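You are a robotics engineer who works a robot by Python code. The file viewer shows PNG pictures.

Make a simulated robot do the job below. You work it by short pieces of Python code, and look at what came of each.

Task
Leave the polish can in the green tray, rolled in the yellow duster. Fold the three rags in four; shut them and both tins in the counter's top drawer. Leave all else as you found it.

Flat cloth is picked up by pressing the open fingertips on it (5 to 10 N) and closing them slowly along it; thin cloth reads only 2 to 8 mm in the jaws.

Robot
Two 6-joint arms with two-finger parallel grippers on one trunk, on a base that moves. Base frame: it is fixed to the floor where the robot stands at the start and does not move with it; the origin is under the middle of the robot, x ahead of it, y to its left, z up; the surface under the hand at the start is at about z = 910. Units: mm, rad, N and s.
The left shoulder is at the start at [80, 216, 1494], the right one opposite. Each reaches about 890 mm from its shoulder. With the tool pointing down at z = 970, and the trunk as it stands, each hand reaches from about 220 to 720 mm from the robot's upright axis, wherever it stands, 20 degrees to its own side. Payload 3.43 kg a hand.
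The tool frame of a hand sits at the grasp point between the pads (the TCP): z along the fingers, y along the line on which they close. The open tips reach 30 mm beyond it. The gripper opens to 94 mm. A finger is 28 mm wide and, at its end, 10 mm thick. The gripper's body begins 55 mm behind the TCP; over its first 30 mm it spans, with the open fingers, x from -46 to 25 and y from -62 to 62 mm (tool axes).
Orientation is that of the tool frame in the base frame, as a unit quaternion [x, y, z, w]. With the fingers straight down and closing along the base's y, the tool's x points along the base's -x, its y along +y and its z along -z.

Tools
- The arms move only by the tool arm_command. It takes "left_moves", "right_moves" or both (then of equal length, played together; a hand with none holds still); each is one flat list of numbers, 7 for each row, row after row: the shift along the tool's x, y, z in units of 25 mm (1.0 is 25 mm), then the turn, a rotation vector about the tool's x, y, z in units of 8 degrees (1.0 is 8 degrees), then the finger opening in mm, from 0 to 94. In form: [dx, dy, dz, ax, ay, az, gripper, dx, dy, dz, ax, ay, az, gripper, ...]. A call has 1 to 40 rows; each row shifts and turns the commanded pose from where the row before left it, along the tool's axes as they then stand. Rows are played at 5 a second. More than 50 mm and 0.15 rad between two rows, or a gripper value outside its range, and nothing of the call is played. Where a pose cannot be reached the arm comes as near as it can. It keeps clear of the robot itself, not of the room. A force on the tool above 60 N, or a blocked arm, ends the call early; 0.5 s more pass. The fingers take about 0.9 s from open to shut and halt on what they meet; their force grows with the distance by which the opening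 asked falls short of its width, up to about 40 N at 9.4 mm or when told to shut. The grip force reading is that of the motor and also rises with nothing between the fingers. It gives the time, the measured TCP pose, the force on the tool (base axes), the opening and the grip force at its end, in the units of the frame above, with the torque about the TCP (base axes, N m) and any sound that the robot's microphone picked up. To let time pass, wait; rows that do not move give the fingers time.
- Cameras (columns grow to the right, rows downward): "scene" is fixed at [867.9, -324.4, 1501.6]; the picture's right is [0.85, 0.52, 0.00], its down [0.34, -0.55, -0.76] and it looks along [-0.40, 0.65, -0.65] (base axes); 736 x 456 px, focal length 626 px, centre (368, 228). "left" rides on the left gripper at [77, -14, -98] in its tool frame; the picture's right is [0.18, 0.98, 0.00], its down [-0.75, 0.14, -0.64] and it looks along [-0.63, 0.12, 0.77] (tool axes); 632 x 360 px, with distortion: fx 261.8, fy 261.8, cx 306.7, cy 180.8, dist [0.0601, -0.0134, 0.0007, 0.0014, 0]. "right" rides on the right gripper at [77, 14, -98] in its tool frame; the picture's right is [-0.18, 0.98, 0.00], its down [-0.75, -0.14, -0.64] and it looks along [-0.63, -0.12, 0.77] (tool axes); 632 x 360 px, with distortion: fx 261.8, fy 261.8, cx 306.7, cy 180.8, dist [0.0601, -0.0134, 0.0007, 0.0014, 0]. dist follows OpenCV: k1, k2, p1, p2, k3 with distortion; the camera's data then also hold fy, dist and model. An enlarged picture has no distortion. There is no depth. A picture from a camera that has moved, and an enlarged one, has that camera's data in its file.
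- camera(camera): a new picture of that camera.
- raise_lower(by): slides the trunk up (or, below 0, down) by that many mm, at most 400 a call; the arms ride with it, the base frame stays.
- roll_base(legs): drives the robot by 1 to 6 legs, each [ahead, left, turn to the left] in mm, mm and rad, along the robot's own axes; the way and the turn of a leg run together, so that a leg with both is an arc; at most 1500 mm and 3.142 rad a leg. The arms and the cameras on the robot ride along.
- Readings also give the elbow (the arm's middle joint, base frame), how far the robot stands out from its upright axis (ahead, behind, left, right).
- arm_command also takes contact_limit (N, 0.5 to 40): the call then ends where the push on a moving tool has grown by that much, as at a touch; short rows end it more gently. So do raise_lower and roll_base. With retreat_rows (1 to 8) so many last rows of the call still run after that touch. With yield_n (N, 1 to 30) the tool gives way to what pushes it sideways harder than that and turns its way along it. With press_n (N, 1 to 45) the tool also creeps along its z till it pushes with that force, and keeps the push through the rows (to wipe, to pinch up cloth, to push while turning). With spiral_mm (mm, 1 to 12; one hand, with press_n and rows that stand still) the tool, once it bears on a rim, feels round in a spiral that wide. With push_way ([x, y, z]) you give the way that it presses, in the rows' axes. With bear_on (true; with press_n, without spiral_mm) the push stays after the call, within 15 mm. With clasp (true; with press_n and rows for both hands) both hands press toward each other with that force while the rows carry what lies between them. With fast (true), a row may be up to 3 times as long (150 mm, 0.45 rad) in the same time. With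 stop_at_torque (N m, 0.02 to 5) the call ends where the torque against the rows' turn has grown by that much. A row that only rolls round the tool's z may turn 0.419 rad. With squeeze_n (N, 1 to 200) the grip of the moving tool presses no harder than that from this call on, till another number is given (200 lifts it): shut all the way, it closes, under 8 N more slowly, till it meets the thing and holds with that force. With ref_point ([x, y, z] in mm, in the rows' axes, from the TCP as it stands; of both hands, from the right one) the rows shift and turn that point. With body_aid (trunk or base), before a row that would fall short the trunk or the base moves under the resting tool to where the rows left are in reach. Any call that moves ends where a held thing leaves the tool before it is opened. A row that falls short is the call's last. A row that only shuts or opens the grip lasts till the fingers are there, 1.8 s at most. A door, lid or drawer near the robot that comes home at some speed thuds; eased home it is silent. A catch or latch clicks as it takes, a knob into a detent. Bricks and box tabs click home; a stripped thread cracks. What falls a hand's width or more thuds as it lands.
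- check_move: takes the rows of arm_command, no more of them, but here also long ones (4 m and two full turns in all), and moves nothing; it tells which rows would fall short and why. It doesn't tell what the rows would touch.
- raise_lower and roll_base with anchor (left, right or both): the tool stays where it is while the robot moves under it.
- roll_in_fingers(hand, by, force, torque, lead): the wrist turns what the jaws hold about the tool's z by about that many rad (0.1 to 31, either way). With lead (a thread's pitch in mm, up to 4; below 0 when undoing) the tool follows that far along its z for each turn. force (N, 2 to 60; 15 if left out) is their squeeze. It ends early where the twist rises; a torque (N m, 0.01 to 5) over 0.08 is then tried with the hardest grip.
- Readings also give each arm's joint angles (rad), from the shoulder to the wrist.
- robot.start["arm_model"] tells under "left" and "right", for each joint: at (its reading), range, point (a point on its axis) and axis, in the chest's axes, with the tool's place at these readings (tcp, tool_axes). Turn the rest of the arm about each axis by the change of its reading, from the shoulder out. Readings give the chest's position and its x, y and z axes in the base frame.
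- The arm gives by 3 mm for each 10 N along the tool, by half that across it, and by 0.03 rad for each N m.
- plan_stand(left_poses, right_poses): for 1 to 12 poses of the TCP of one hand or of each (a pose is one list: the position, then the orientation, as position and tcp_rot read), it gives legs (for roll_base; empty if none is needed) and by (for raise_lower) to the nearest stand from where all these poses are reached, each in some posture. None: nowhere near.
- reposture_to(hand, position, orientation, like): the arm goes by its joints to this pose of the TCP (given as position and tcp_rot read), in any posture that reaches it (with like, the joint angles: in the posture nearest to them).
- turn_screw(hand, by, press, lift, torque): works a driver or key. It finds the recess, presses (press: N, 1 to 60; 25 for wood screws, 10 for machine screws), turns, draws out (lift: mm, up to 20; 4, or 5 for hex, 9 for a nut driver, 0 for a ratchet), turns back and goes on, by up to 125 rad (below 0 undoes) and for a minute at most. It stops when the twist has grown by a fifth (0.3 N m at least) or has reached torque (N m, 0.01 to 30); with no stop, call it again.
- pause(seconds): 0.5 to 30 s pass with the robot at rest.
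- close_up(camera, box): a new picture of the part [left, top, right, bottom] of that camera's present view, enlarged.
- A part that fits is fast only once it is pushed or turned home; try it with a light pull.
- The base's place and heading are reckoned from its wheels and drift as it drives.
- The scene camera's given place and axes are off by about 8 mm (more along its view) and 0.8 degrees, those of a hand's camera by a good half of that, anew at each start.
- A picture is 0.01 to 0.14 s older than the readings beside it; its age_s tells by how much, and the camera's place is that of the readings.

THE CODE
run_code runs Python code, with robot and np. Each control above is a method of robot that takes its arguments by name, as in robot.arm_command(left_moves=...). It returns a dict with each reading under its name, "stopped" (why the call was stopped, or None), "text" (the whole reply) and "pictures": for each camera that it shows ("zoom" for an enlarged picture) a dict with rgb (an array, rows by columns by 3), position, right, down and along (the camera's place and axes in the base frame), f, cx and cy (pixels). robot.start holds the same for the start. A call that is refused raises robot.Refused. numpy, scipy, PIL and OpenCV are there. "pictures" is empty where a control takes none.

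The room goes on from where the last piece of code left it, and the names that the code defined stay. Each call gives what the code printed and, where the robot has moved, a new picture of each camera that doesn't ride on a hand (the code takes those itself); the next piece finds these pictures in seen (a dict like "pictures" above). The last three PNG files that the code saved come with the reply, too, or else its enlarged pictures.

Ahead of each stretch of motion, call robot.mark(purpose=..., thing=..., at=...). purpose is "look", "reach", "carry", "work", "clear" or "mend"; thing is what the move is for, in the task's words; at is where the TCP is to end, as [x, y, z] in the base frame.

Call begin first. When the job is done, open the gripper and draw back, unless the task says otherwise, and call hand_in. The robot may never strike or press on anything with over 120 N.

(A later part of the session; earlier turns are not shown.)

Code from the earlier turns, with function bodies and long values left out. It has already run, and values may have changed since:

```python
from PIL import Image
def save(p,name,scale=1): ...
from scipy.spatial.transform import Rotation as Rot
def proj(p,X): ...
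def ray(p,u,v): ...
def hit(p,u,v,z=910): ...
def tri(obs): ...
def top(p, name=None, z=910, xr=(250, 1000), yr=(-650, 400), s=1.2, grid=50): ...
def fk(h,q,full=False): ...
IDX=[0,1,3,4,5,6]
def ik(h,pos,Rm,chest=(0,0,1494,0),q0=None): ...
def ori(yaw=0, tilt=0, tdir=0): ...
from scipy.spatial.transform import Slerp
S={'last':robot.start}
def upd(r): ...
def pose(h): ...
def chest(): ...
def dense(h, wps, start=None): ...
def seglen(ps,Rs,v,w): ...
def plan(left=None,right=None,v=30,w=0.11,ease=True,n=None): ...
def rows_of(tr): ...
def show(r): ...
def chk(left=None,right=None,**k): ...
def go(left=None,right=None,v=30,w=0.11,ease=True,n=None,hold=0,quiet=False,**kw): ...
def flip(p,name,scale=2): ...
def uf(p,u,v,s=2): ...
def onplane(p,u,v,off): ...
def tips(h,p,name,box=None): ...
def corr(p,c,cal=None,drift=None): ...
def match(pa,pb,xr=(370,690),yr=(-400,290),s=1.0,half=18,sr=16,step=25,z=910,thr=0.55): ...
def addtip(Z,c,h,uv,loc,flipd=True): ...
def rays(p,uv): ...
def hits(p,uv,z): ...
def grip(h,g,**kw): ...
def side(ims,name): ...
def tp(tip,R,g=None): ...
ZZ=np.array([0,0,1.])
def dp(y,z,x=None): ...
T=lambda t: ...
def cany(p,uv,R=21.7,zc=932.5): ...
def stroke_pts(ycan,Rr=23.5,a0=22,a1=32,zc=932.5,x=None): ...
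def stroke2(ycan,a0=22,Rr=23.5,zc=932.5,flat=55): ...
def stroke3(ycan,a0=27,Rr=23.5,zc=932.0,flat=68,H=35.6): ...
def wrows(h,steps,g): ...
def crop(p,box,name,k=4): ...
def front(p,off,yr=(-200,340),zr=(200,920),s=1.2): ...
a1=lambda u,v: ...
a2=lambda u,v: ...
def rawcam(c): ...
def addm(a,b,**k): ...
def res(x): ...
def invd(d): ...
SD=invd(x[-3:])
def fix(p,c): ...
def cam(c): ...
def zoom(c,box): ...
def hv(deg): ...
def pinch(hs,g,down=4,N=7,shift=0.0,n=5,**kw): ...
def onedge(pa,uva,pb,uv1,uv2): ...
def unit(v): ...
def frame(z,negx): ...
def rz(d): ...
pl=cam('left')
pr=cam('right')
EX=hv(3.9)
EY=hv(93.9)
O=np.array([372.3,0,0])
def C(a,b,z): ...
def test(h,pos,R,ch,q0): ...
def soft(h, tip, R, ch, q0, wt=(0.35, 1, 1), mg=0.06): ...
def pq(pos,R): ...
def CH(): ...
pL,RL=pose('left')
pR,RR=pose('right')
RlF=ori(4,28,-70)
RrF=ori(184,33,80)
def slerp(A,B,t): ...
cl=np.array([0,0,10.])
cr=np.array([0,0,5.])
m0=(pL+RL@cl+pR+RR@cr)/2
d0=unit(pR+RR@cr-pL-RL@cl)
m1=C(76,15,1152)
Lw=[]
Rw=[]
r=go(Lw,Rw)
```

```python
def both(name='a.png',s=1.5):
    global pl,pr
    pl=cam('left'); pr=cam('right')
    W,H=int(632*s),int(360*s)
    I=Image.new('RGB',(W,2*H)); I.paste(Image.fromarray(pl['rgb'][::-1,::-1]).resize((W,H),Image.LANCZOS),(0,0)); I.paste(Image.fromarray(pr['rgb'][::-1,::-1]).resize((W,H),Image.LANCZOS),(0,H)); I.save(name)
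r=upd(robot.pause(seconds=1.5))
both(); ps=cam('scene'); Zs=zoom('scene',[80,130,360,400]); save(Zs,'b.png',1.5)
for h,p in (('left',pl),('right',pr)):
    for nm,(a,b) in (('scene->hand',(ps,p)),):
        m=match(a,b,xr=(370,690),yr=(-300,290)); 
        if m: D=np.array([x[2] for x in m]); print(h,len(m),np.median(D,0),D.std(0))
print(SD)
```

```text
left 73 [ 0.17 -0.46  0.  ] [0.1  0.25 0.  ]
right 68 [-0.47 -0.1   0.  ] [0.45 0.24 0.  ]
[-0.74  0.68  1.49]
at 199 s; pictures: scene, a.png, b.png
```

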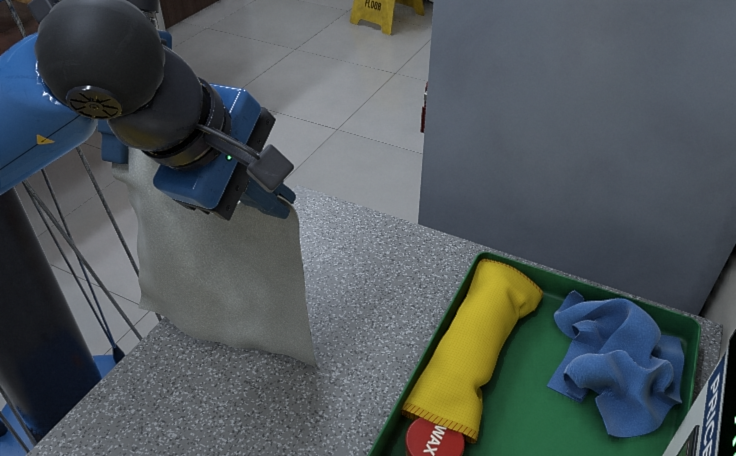

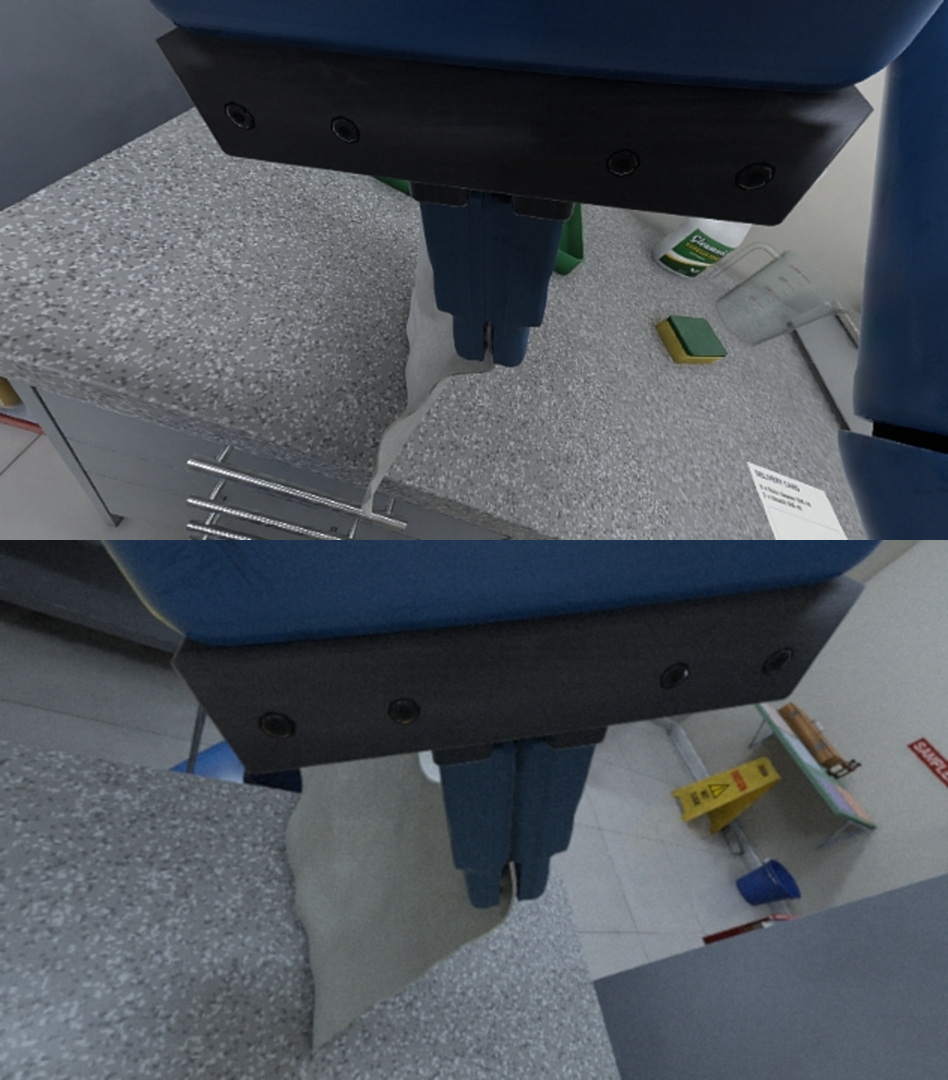

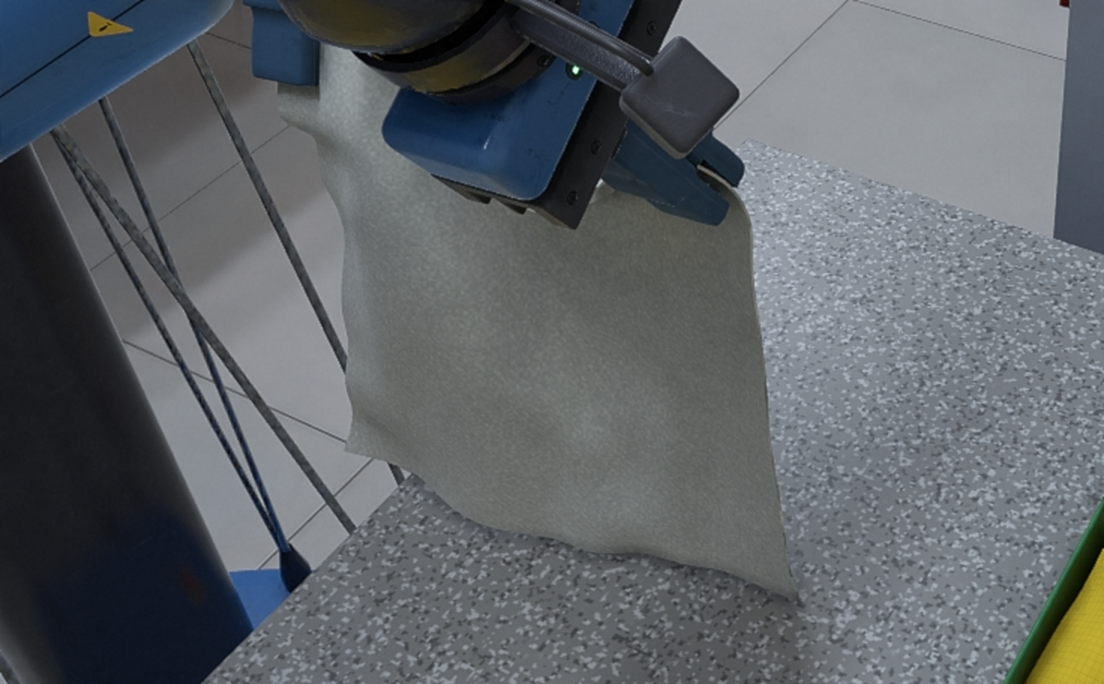

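```python
def AB(p): p=np.asarray(p)-O; return np.array([p@EX,p@EY,p[2]]).round(1)
n_=tri([uf(pl,362,516,1.5),(Zs,346/1.5,451/1.5)]); f_=tri([uf(pr,313,511,1.5),(Zs,799/1.5,604/1.5)])
print(n_,f_)
n_=n_[0] if isinstance(n_,tuple) else n_; f_=f_[0] if isinstance(f_,tuple) else f_
print(AB(n_),AB(f_),np.linalg.norm(n_-f_))
for uv in [(217,683),(410,478)]: print(AB(hit(Zs,uv[0]/1.5,uv[1]/1.5,910)))
print(AB(pose('left')[0]),AB(pose('right')[0]))
Za=zoom('left',[250,60,370,150]); Zb=zoom('right',[240,70,360,160])
side([Image.fromarray(Za['rgb'][::-1,::-1]),Image.fromarray(Zb['rgb'][::-1,::-1])],'a.png')
```

```text
(array([344.78, -13.38, 917.85]), [2.1343168410149906, 2.1343168410149618]) (array([578.86,  33.45, 904.93]), [1.051746633660424, 1.0517466336604522])
[-28.4 -11.5 917.9] [208.4  19.3 904.9] 239.06807601460042
[   8.9 -136.2  910. ]
[  3.9  -7.5 910. ]
[ -11.    21.7 1158.6] [ 171.3   14.1 1153.6]
at 199 s; pictures: a.png
```

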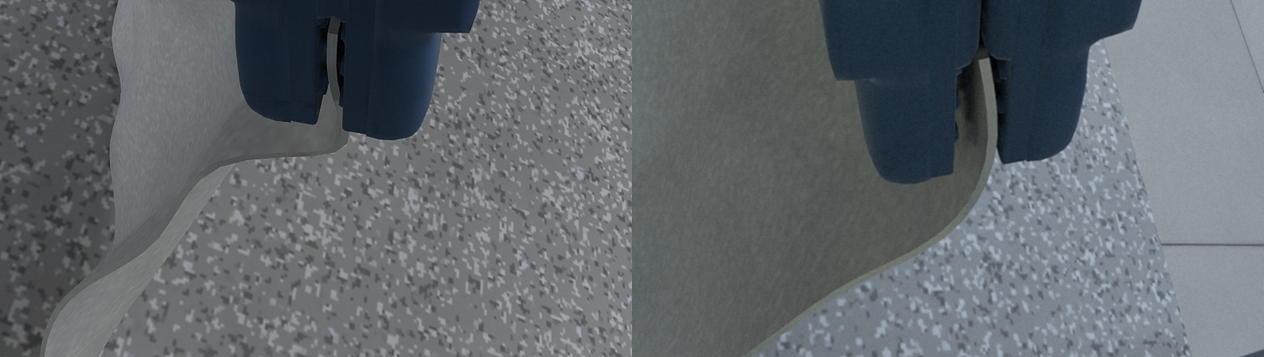

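```python
def lay_way(keys,aL,aR):
    ch=CH(); ql=S['last']['left_joint angles']; qr=S['last']['right_joint angles']; Lw=[];Rw=[]
    for k in keys:
        bl,br,z,tl,tr=k
        Rl,ql,dl,el=soft('left',C(aL,bl,z),ori(3.9,tl,93.9),ch,ql); Rr,qr,dr,er=soft('right',C(aR,br,z),ori(183.9,tr,93.9),ch,qr)
        Lw.append(tp(C(aL,bl,z),Rl,0)); Rw.append(tp(C(aR,br,z),Rr,0))
        print(k,dl.round(),round(el),ql[IDX].round(2),'|',dr.round(),round(er),qr[IDX].round(2))
    return Lw,Rw
Lw,Rw=lay_way([(85,100,1110,-20,28),(165,170,1062,-8,22),(228,228,1010,0,18)],-14,190)
r=chk(Lw,Rw,v=22)
```

```text
(85, 100, 1110, -20, 28) [16. -5. -1.] 0 [-0.03 -0.24  2.44  0.66 -1.95  0.45] | [ 0.  0. -0.] 0 [-0.42  0.52  1.52  0.47 -1.83 -2.62]
(165, 170, 1062, -8, 22) [10. -8. -1.] 0 [ 0.03 -0.31  2.44  0.32 -1.95  0.21] | [-0. -0.  0.] 0 [-0.58  0.6   1.25  0.33 -1.66 -2.57]
(228, 228, 1010, 0, 18) [ 1. -3. -0.] 0 [ 0.03 -0.29  2.29  0.02 -1.95  0.05] | [ 0. -0. -0.] 0 [-0.69  0.74  0.86  0.26 -1.42 -2.54]
13 rows: every row is in reach
at 199 s; pictures: scene
```

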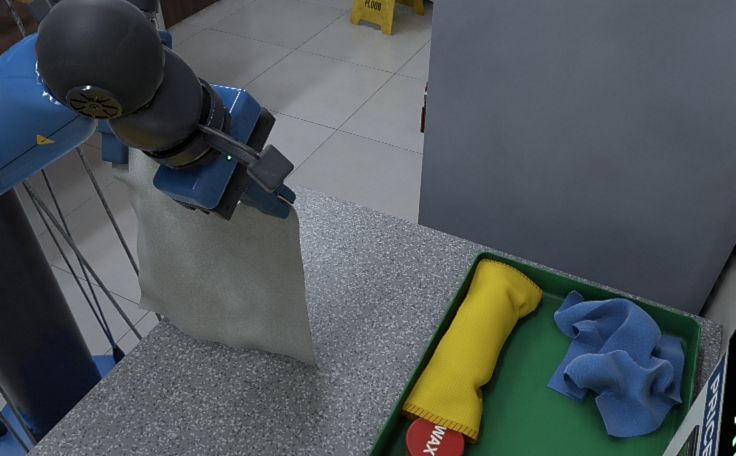

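```python
robot.mark(purpose='work',thing='grey rag, first fold',at=[float(x) for x in Rw[-1][0]])
r=go(Lw,Rw,v=18)
both()
```

```text
left miss [-1.3 -1.   0.7] ang 0.3
right miss [ 0.1 -0.6 -0. ] ang 0.4
t 202.8 stopped: None chest [15.2, 10.1, 1503.7]
  left [339.9, 226.0, 1040.7] z [0.05, -0.02, -1.0] y [-0.07, 1.0, -0.02] F [0.7, -1.0, 1.9] open 2.0 gf 39.9
  right [547.1, 230.5, 1038.5] z [-0.02, 0.31, -0.95] y [0.07, -0.95, -0.31] F [-0.5, -1.3, -0.9] open 5.1 gf 40.1
   left joints allow a turn about the tool's z of [2.967, -2.793]
   right joints allow a turn about the tool's z of [5.411, -0.349]
at 203 s; pictures: scene, a.png
```

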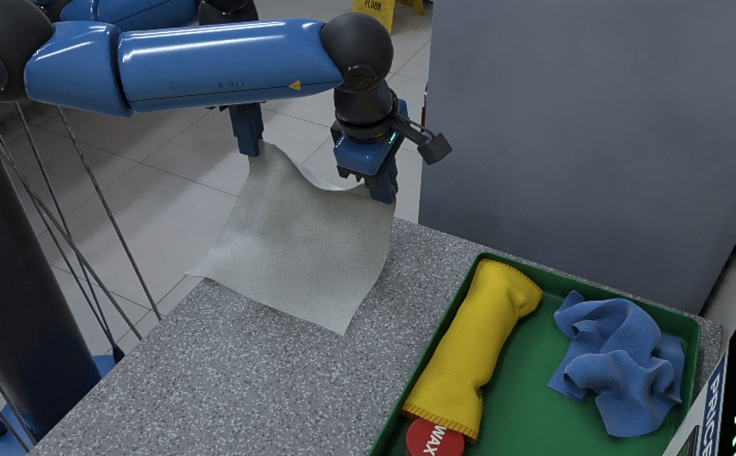

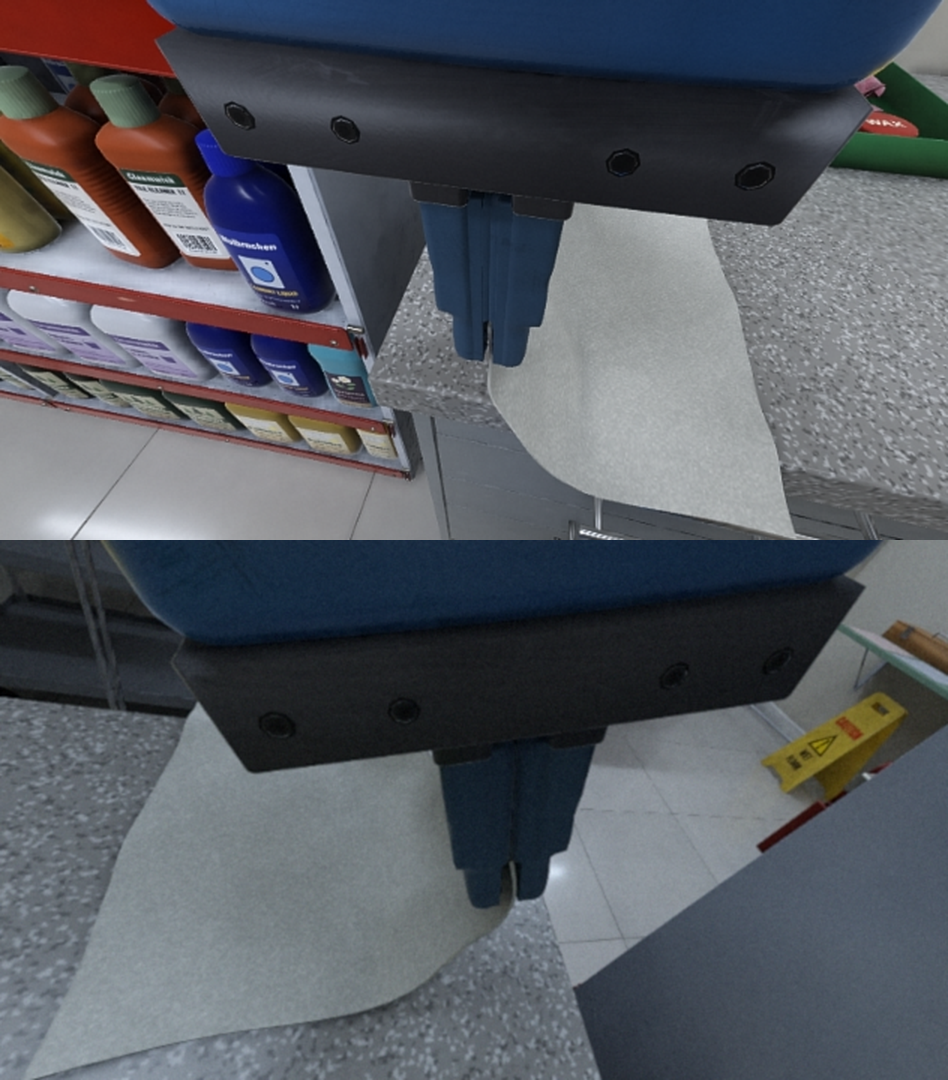

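```python
Zs=zoom('scene',[165,120,425,350]); save(Zs,'b.png',1.6)
ps=cam('scene'); top(ps,'a.png',z=911.5,xr=(300,620),yr=(0,320),s=2.5,grid=50)
```

```text
at 203 s; pictures: b.png, a.png
```

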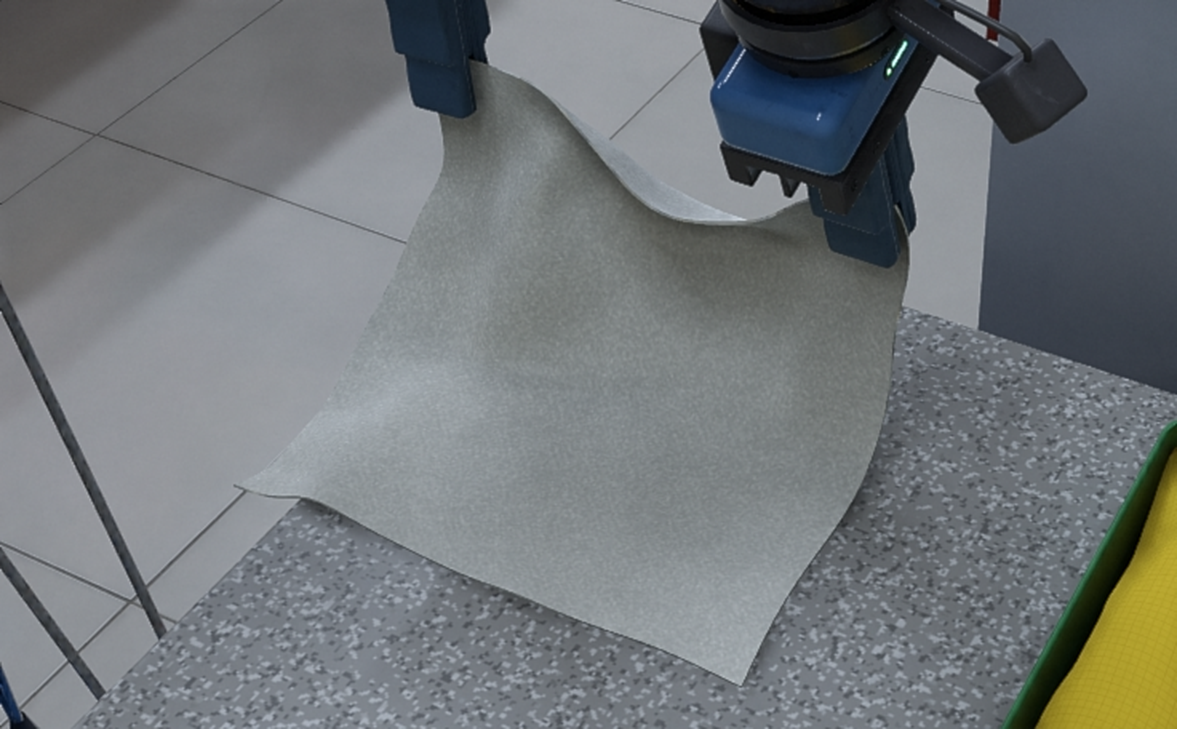

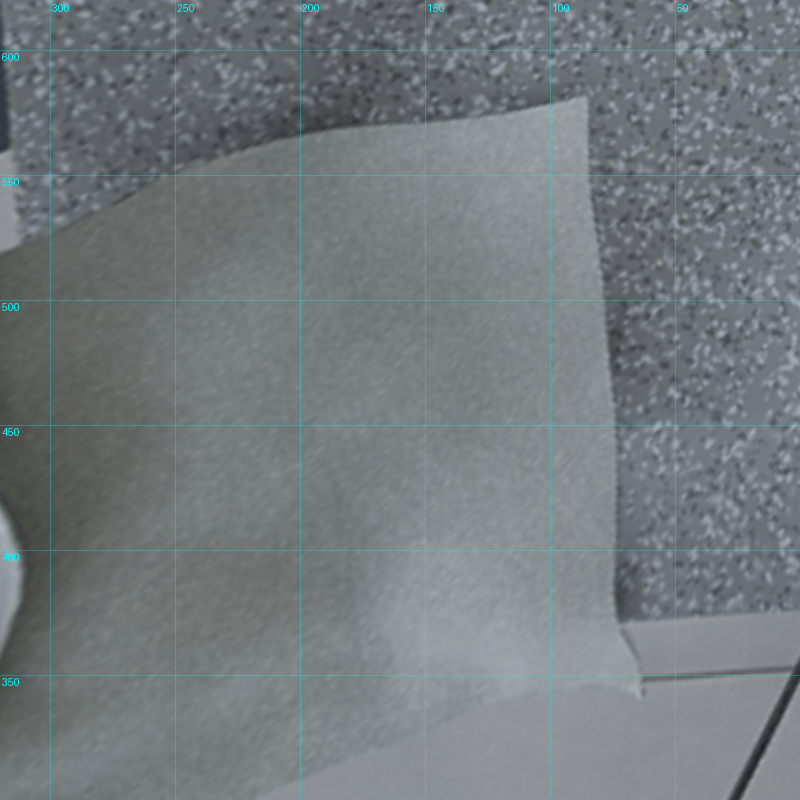

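```python
Lw,Rw=lay_way([(175,177,1000,5,20),(128,131,967,12,23),(98,101,927,18,25)],-15,197)
r=chk(Lw,Rw,v=18)
if 'every row' in r['text']:
    robot.mark(purpose='work',thing='grey rag, first fold',at=[float(x) for x in Rw[-1][0]])
    r=go(Lw,Rw,v=16)
    both(); Zs=zoom('scene',[150,150,410,370]); save(Zs,'b.png',1.5)
```

```text
(175, 177, 1000, 5, 20) [ 4. -2. -0.] 0 [-0.22 -0.26  2.24 -0.02 -1.95  0.28] | [-0. -0.  0.] 0 [-0.6   0.64  1.01  0.3  -1.47 -2.62]
(128, 131, 967, 12, 23) [ 3. -1. -0.] 0 [-0.49 -0.17  2.04 -0.16 -1.95  0.51] | [-0. -0.  0.] 0 [-0.5   0.55  1.05  0.37 -1.43 -2.73]
(98, 101, 927, 18, 25) [ 0. -0. -0.] 0 [-0.66 -0.08  1.8  -0.25 -1.92  0.66] | [ 0.  0. -0.] 0 [-0.44  0.51  0.96  0.42 -1.33 -2.84]
11 rows: every row is in reach
left miss [-0.3 -0.3 -0.4] ang 0.1
right miss [-0.8 -0.   0.4] ang 0.4
t 205.7 stopped: None chest [15.4, 9.6, 1503.7]
  left [351.0, 87.2, 955.1] z [-0.02, 0.31, -0.95] y [-0.06, 0.95, 0.31] F [0.8, 1.8, 1.4] open 2.0 gf 40.1
  right [562.0, 101.5, 954.6] z [-0.03, 0.42, -0.91] y [0.06, -0.91, -0.42] F [-0.2, -1.2, -2.4] open 5.1 gf 39.7
   left joints allow a turn about the tool's z of [3.665, -2.269]
   right joints allow a turn about the tool's z of [5.76, -0.175]
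at 206 s; pictures: scene, a.png, b.png
```

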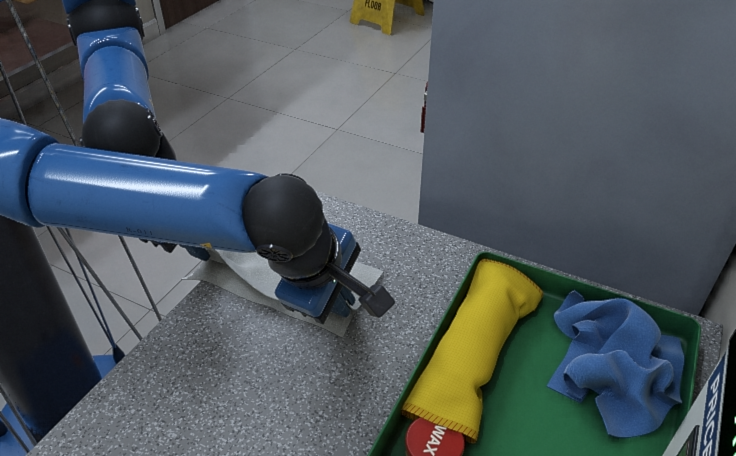

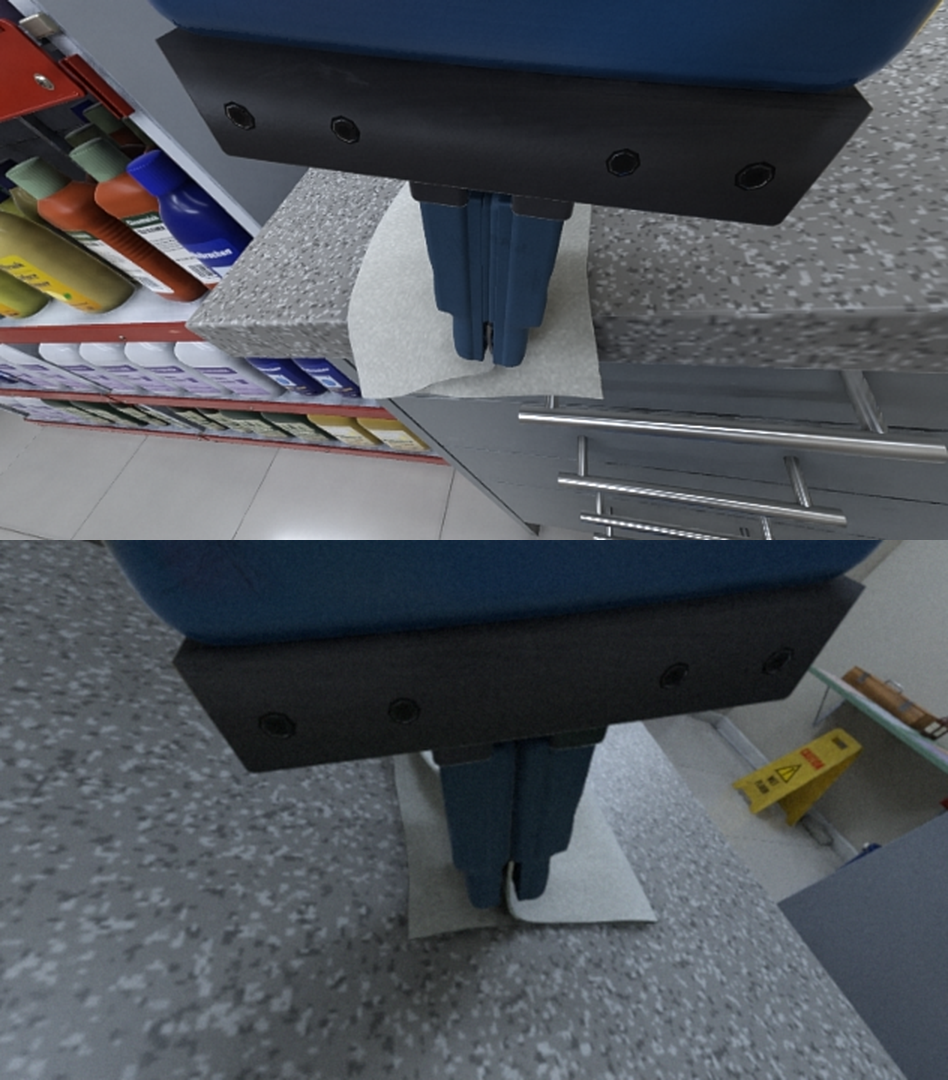

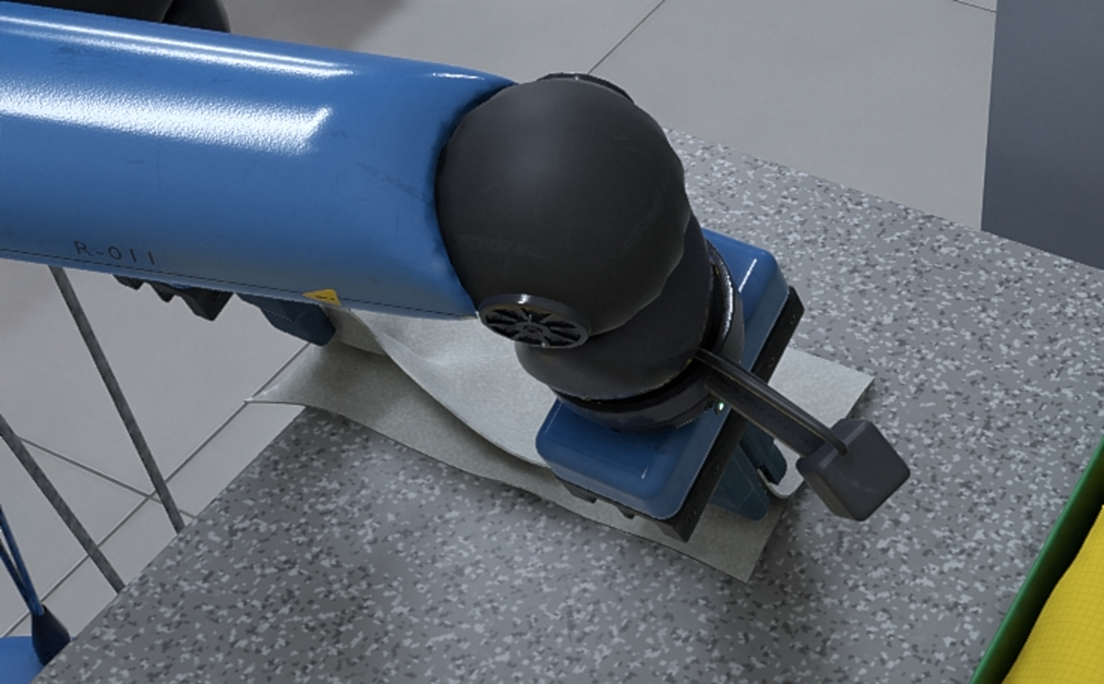

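```python
for nm,uv,z in [('far bottom corner',(748,581),911.5),('crease far',(874,380),914),('top edge mid',(500,452),915),('top edge mid2',(545,466),915),('bottom edge mid',(500,484),911.5),('near bottom',(305,406),911.5),('near corner',(247,400),905)]:
    print(nm,AB(hit(Zs,uv[0]/1.5,uv[1]/1.5,z)))
print(AB(hit(*uf(pr,410,397,1.5),911.5)),AB(hit(*uf(pr,656,380,1.5),914)))
print(AB(hit(*uf(pl,602,397,1.5),905)),AB(hit(*uf(pl,364,396,1.5),905)),AB(hit(*uf(pl,349,312,1.5),914)),AB(hit(*uf(pl,592,310,1.5),911.5)))
print(AB(tri([uf(pl,602,397,1.5),(Zs,247/1.5,400/1.5)])[0]))
```

```text
far bottom corner [215.3  69.9 911.5]
crease far [210.6 188.4 914. ]
top edge mid [ 93.6  78.7 915. ]
top edge mid2 [114.3  80.9 915. ]
bottom edge mid [101.5  66.6 911.5]
near bottom [  3.1  64.6 911.5]
near corner [-26.3  60.4 905. ]
[214.3  68.  911.5] [208.7 187.5 914. ]
[-30.2  60.8 905. ] [-35.1 161.2 905. ] [  3.6 182.7 914. ] [  3.1  63.9 911.5]
[-28.7  61.6 902.2]
at 206 s; pictures: none, as the robot has not moved
```

```python
pL,RL=pose('left'); pR,RR=pose('right')
rel_L=[(pL-4*EY,RL,0),(pL-5*EY+3*ZZ,RL,36)]
rel_R=[(pR-1*EY,RR,0),(pR-2*EY+3*ZZ,RR,40)]
Rg=ori(-86-8,62,-4)
Lw=[(pL-16*EY+40*ZZ,RL,40),tp(C(-50,112,975),ori(-35,25,0),46),tp(C(-62,124,940),ori(-75,50,-4),50),tp(C(-52,126,910),Rg,50)]
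Rw=[(pR-18*EY+40*ZZ,RR,44),tp(C(185,30,1010),ori(160,22,85),44),tp(C(170,-70,1040),ori(120,22,60),44),tp(C(160,-150,1045),ori(80,25,40),44)]
r=chk(rel_L[1:]+Lw,rel_R[1:]+Rw)
r=chk([Lw[0],Lw[1],Lw[2],Lw[3],tp(C(0,123,906),Rg,50),tp(C(-12,123,911),Rg,0)],Rw+[Rw[-1]]*0+[(Rw[-1][0]+1,Rw[-1][1],44),(Rw[-1][0]+2,Rw[-1][1],44)])
```

```text
25 rows: left hand would fall short: row 3, 15, 16, 17, 18, 19, 20, 21, 22, 23, 24 (row 3: joint 5 at its end (1 is at the shoulder); short by 13.0 mm and 0.052 rad; no clear posture reaches the last pose from here; it does with the base -100.0 mm ahead and 0.0 to the left; it does with the tool turned by [-0.105, -0.175, -0.157] rad about the base axes; with body_aid the robot looks for a place from which the rows are in reach)
27 rows: left hand would fall short: row 2, 16, 17, 18, 19, 20, 21, 22, 23, 24 (row 2: joint 5 at its end (1 is at the shoulder); short by 10.0 mm and 0.0 rad; another posture of the arm reaches the last pose; with body_aid the robot looks for a place from which the rows are in reach)
at 206 s; pictures: scene
```

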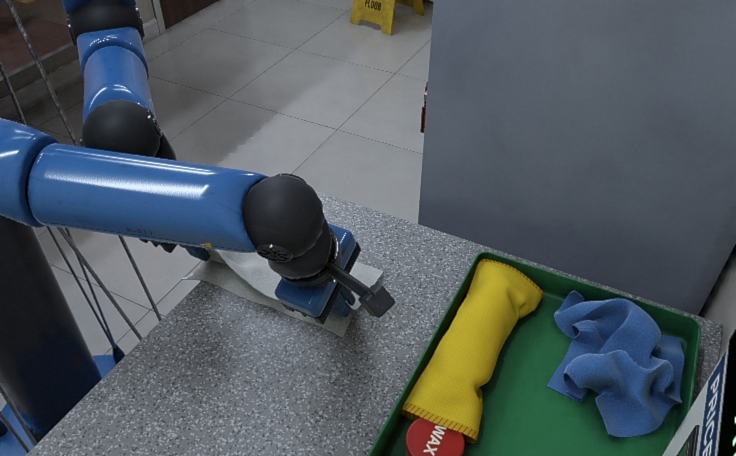

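```python
Rg=ori(-86-4,62,0)
Lw=[(pL-14*EY+36*ZZ,ori(4,10,80),40),tp(C(0,100,985),ori(-30,20,10),46),tp(C(25,118,982),ori(-68,45,0),50),tp(C(35,125,965),Rg,50)]
r=chk(rel_L[1:]+Lw,rel_R[1:]+Rw)
if 'every row' in r['text']:
    robot.mark(purpose='clear',thing='grey rag',at=[float(x) for x in Lw[-1][0]])
    r=go(rel_L,rel_R,n=5,ease=False,quiet=True)
    r=go(Lw,Rw)
    Zs=zoom('scene',[150,150,410,370]); save(Zs,'b.png',1.5)
```

```text
23 rows: every row is in reach
left miss [0.1 0.2 0. ] ang 0.1
right miss [-0.  -0.2  0.1] ang 0.2
t 212.7 stopped: None chest [15.2, 10.1, 1503.7]
  left [372.3, 127.3, 979.1] z [0.88, -0.0, -0.47] y [0.47, -0.0, 0.88] F [1.4, -0.8, 2.3] open 47.9 gf 0.1
  right [532.4, -147.1, 1072.3] z [0.33, 0.27, -0.9] y [-0.94, 0.21, -0.27] F [1.3, 0.1, -1.9] open 44.0 gf 0.0
   left joints allow a turn about the tool's z of [2.793, -3.142]
   right joints allow a turn about the tool's z of [4.189, -1.571]
at 213 s; pictures: scene, b.png
```

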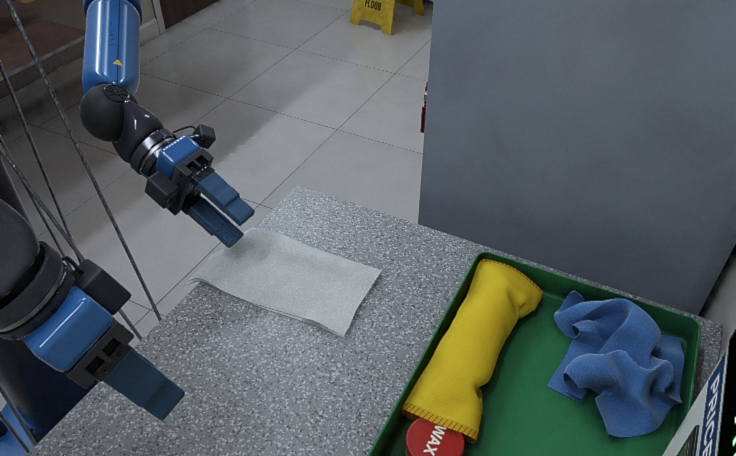

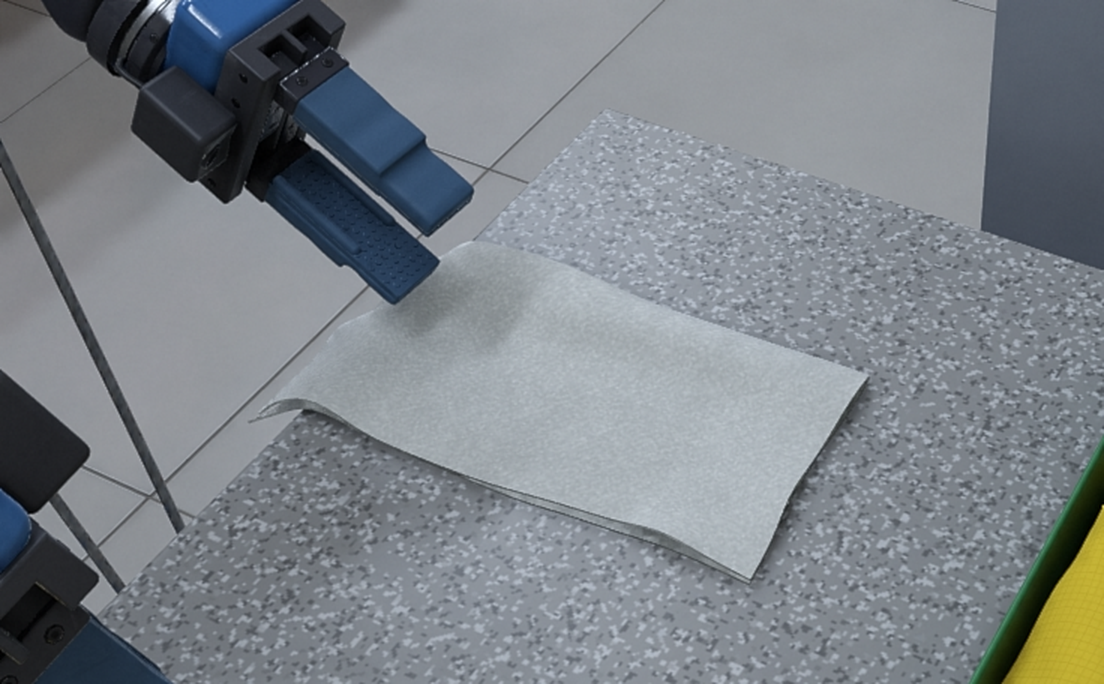

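```python
robot.mark(purpose='reach',thing='grey rag, overhanging end',at=[282,127,979])
def roll(legs,**k):
    r=upd(robot.roll_base(legs=legs,**k)); st=r['stopped']
    r=upd(robot.pause(seconds=1.0)); print('roll stopped:',st); show(r); return r
r=roll([[-90,0,0]])
def drift():
    global ps,pl,pr
    ps=cam('scene'); pl=cam('left'); pr=cam('right'); out=[]
    for h,p in (('left',pl),('right',pr)):
        m=match(ps,p,xr=(370,690),yr=(-300,290))
        if m: D=np.array([x[2] for x in m]); print(h,len(m),np.median(D,0),D.std(0)); out+=list(D)
    return np.median(out,0) if out else None
drift(); both()
```

```text
roll stopped: None
t 215.4 stopped: None chest [-74.1, 10.1, 1503.7]
  left [282.2, 127.7, 978.8] z [0.88, 0.0, -0.47] y [0.47, 0.0, 0.88] F [0.1, 1.2, 2.0] open 47.9 gf 0.1
  right [442.7, -146.1, 1071.4] z [0.32, 0.27, -0.91] y [-0.94, 0.21, -0.27] F [0.8, -0.3, 0.5] open 44.0 gf 0.0
   left_mean force [0.52, 1.0, 1.98]
   right_mean force [0.87, -0.98, -1.02]
left 49 [0.21 0.65 0.  ] [2.74 1.35 0.  ]
right 56 [-0.98  0.33  0.  ] [0.59 0.46 0.  ]
at 215 s; pictures: scene, a.png
```

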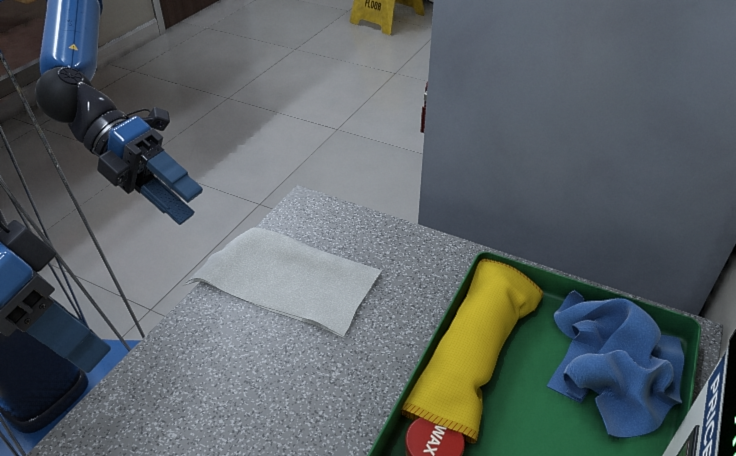

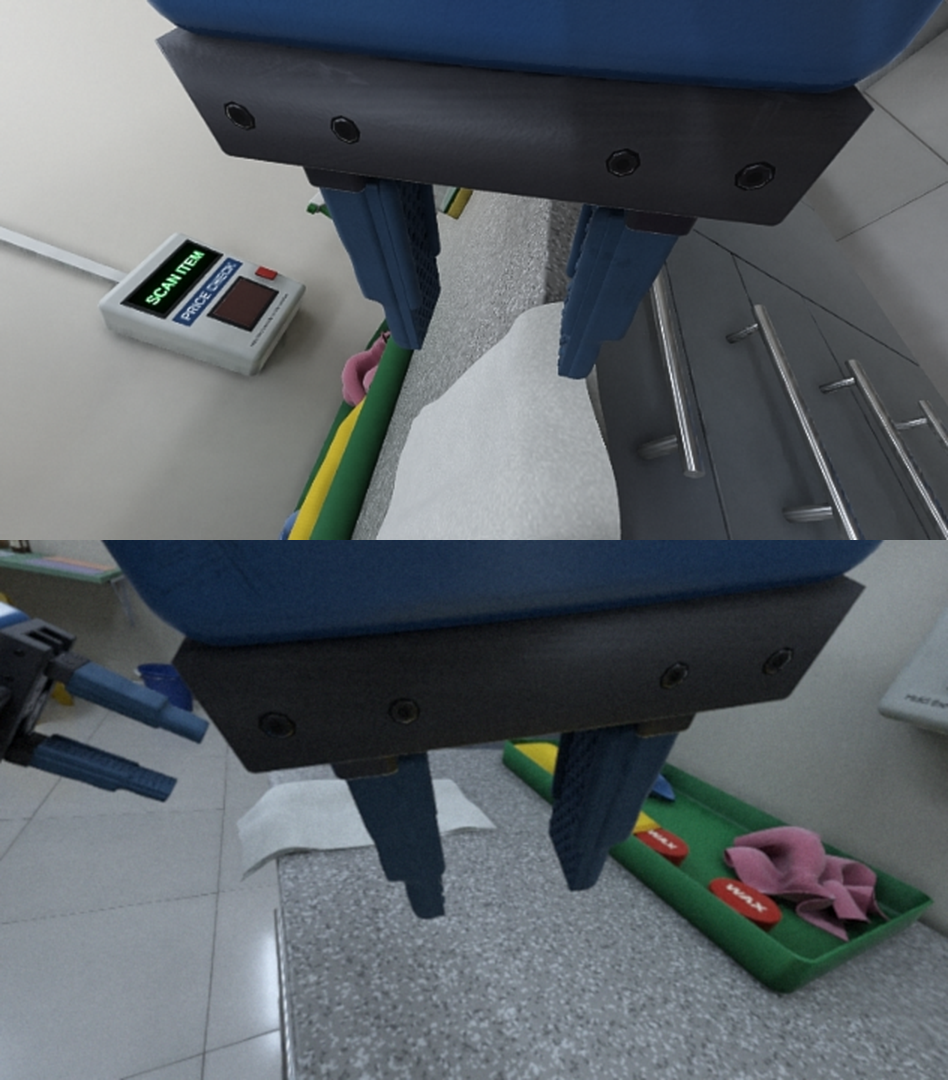

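```python
Zr=zoom('right',[420,115,500,215]); flip(Zr,'a.png')
Zl=zoom('left',[160,0,330,170]); flip(Zl,'b.png')
```

```text
at 215 s; pictures: a.png, b.png
```

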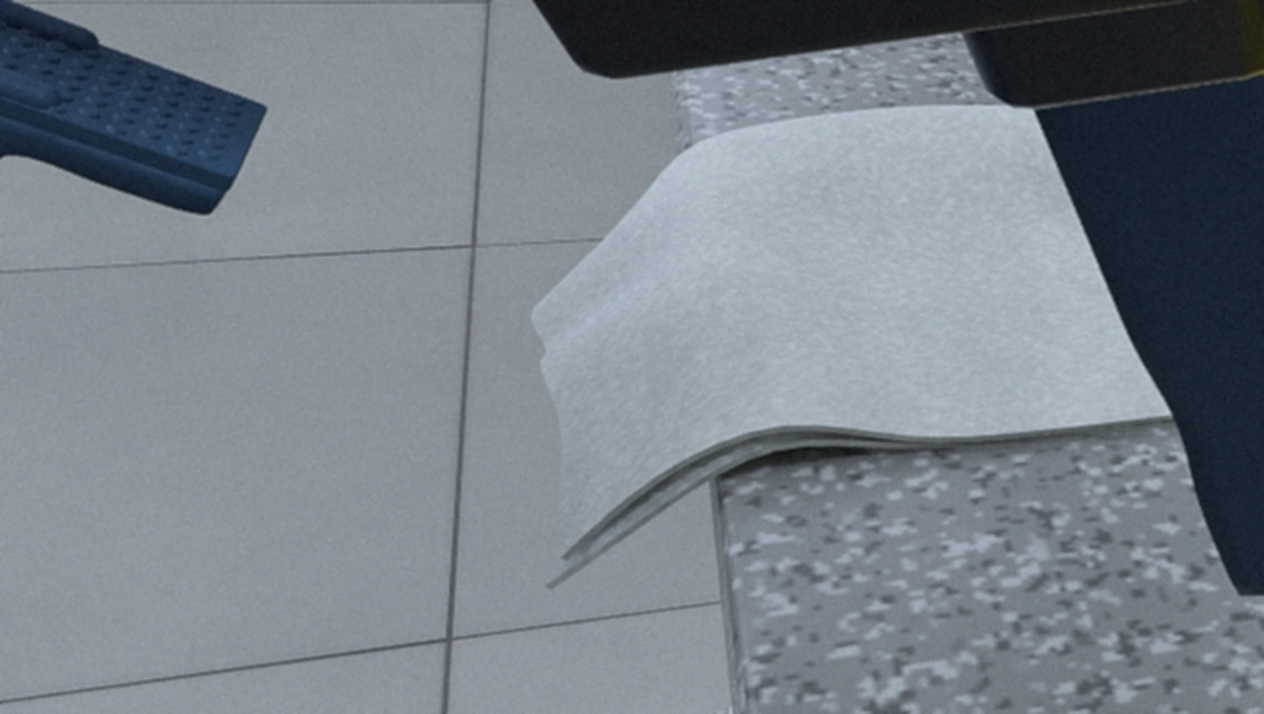

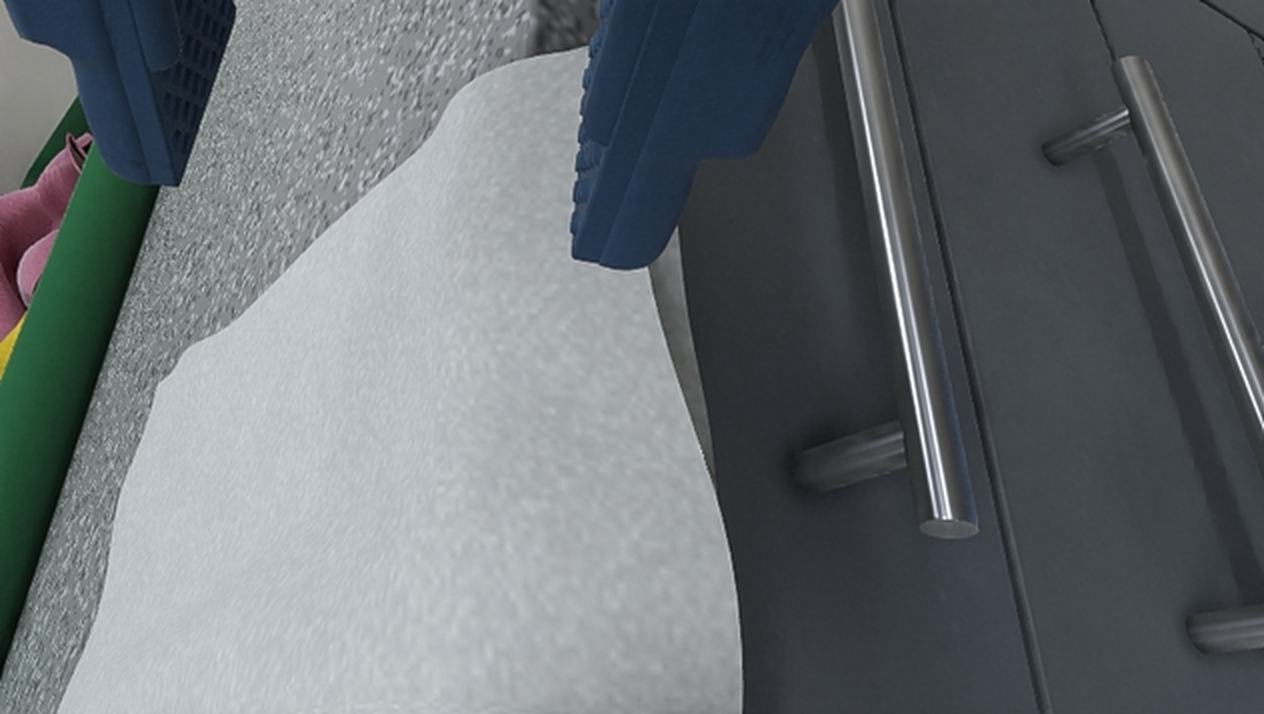

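```python
for uv in [(651,270),(680,380),(700,380),(716,490),(740,600),(742,700)]:
    q=onedge(Zl,uf(Zl,*uv)[1:],Zr,uf(Zr,560,440)[1:],uf(Zr,538,340)[1:]); print(uv,AB(q),(np.array(Zr['rgb'].shape[1::-1])-proj(Zr,q)[0])*2)
print(AB(hit(*uf(Zr,725,560),910)),AB(hit(*uf(Zr,680,110),910)))
```

```text
(651, 270) [-26.3 115.1 898.4] [547.13 380.61]
(680, 380) [-28.  133.8 894.2] [539.7  346.85]
(700, 380) [-27.4 132.  889.5] [545.09 371.32]
(716, 490) [-29.3 149.7 888.9] [535.32 326.94]
(740, 600) [-30.8 164.7 886.8] [529.05 298.44]
(742, 700) [-32.4 177.7 889. ] [520.35 258.9 ]
[  0.3  39.5 910. ] [  0.1 205.6 910. ]
at 215 s; pictures: none, as the robot has not moved
```

```python
Rg=ori(-86.1,62,3.9)
def low(a,b,z,g,R): return tp(C(a,b,z)+R[:,1]*np.sign(R[2,1])*(g/2+0.5),R,g)
bm=123
W1=[low(-68,bm+3,905,56,Rg),low(-48,bm,880,57,Rg),low(-11,bm,879,57,Rg)]
W2=[low(-16,bm,891,43,Rg),low(-18,bm,903,25,Rg),tp(C(-15.5,bm,912.5),Rg,0)]
r=chk(W1+W2)
if 'every row' in r['text']:
    robot.mark(purpose='reach',thing='grey rag, overhanging end',at=[float(x) for x in W2[-1][0]])
    r=go(W1,v=20)
    Zr=zoom('right',[420,115,520,215]); flip(Zr,'a.png'); Zl=zoom('left',[200,30,400,190]); flip(Zl,'b.png')
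```

```text
6 rows: every row is in reach
left miss [-1.1  0.4  1. ] ang 0.3
t 217.4 stopped: None chest [-76.1, 10.2, 1503.7]
  left [339.0, 121.5, 919.7] z [0.88, 0.06, -0.47] y [0.47, 0.03, 0.88] F [-0.5, 0.7, 1.3] open 55.9 gf 0.2
  right [441.3, -146.1, 1072.1] z [0.32, 0.27, -0.91] y [-0.94, 0.21, -0.27] F [1.8, -2.5, -2.1] open 44.0 gf 0.0
   left joints allow a turn about the tool's z of [2.793, -2.967]
at 217 s; pictures: scene, a.png, b.png
```

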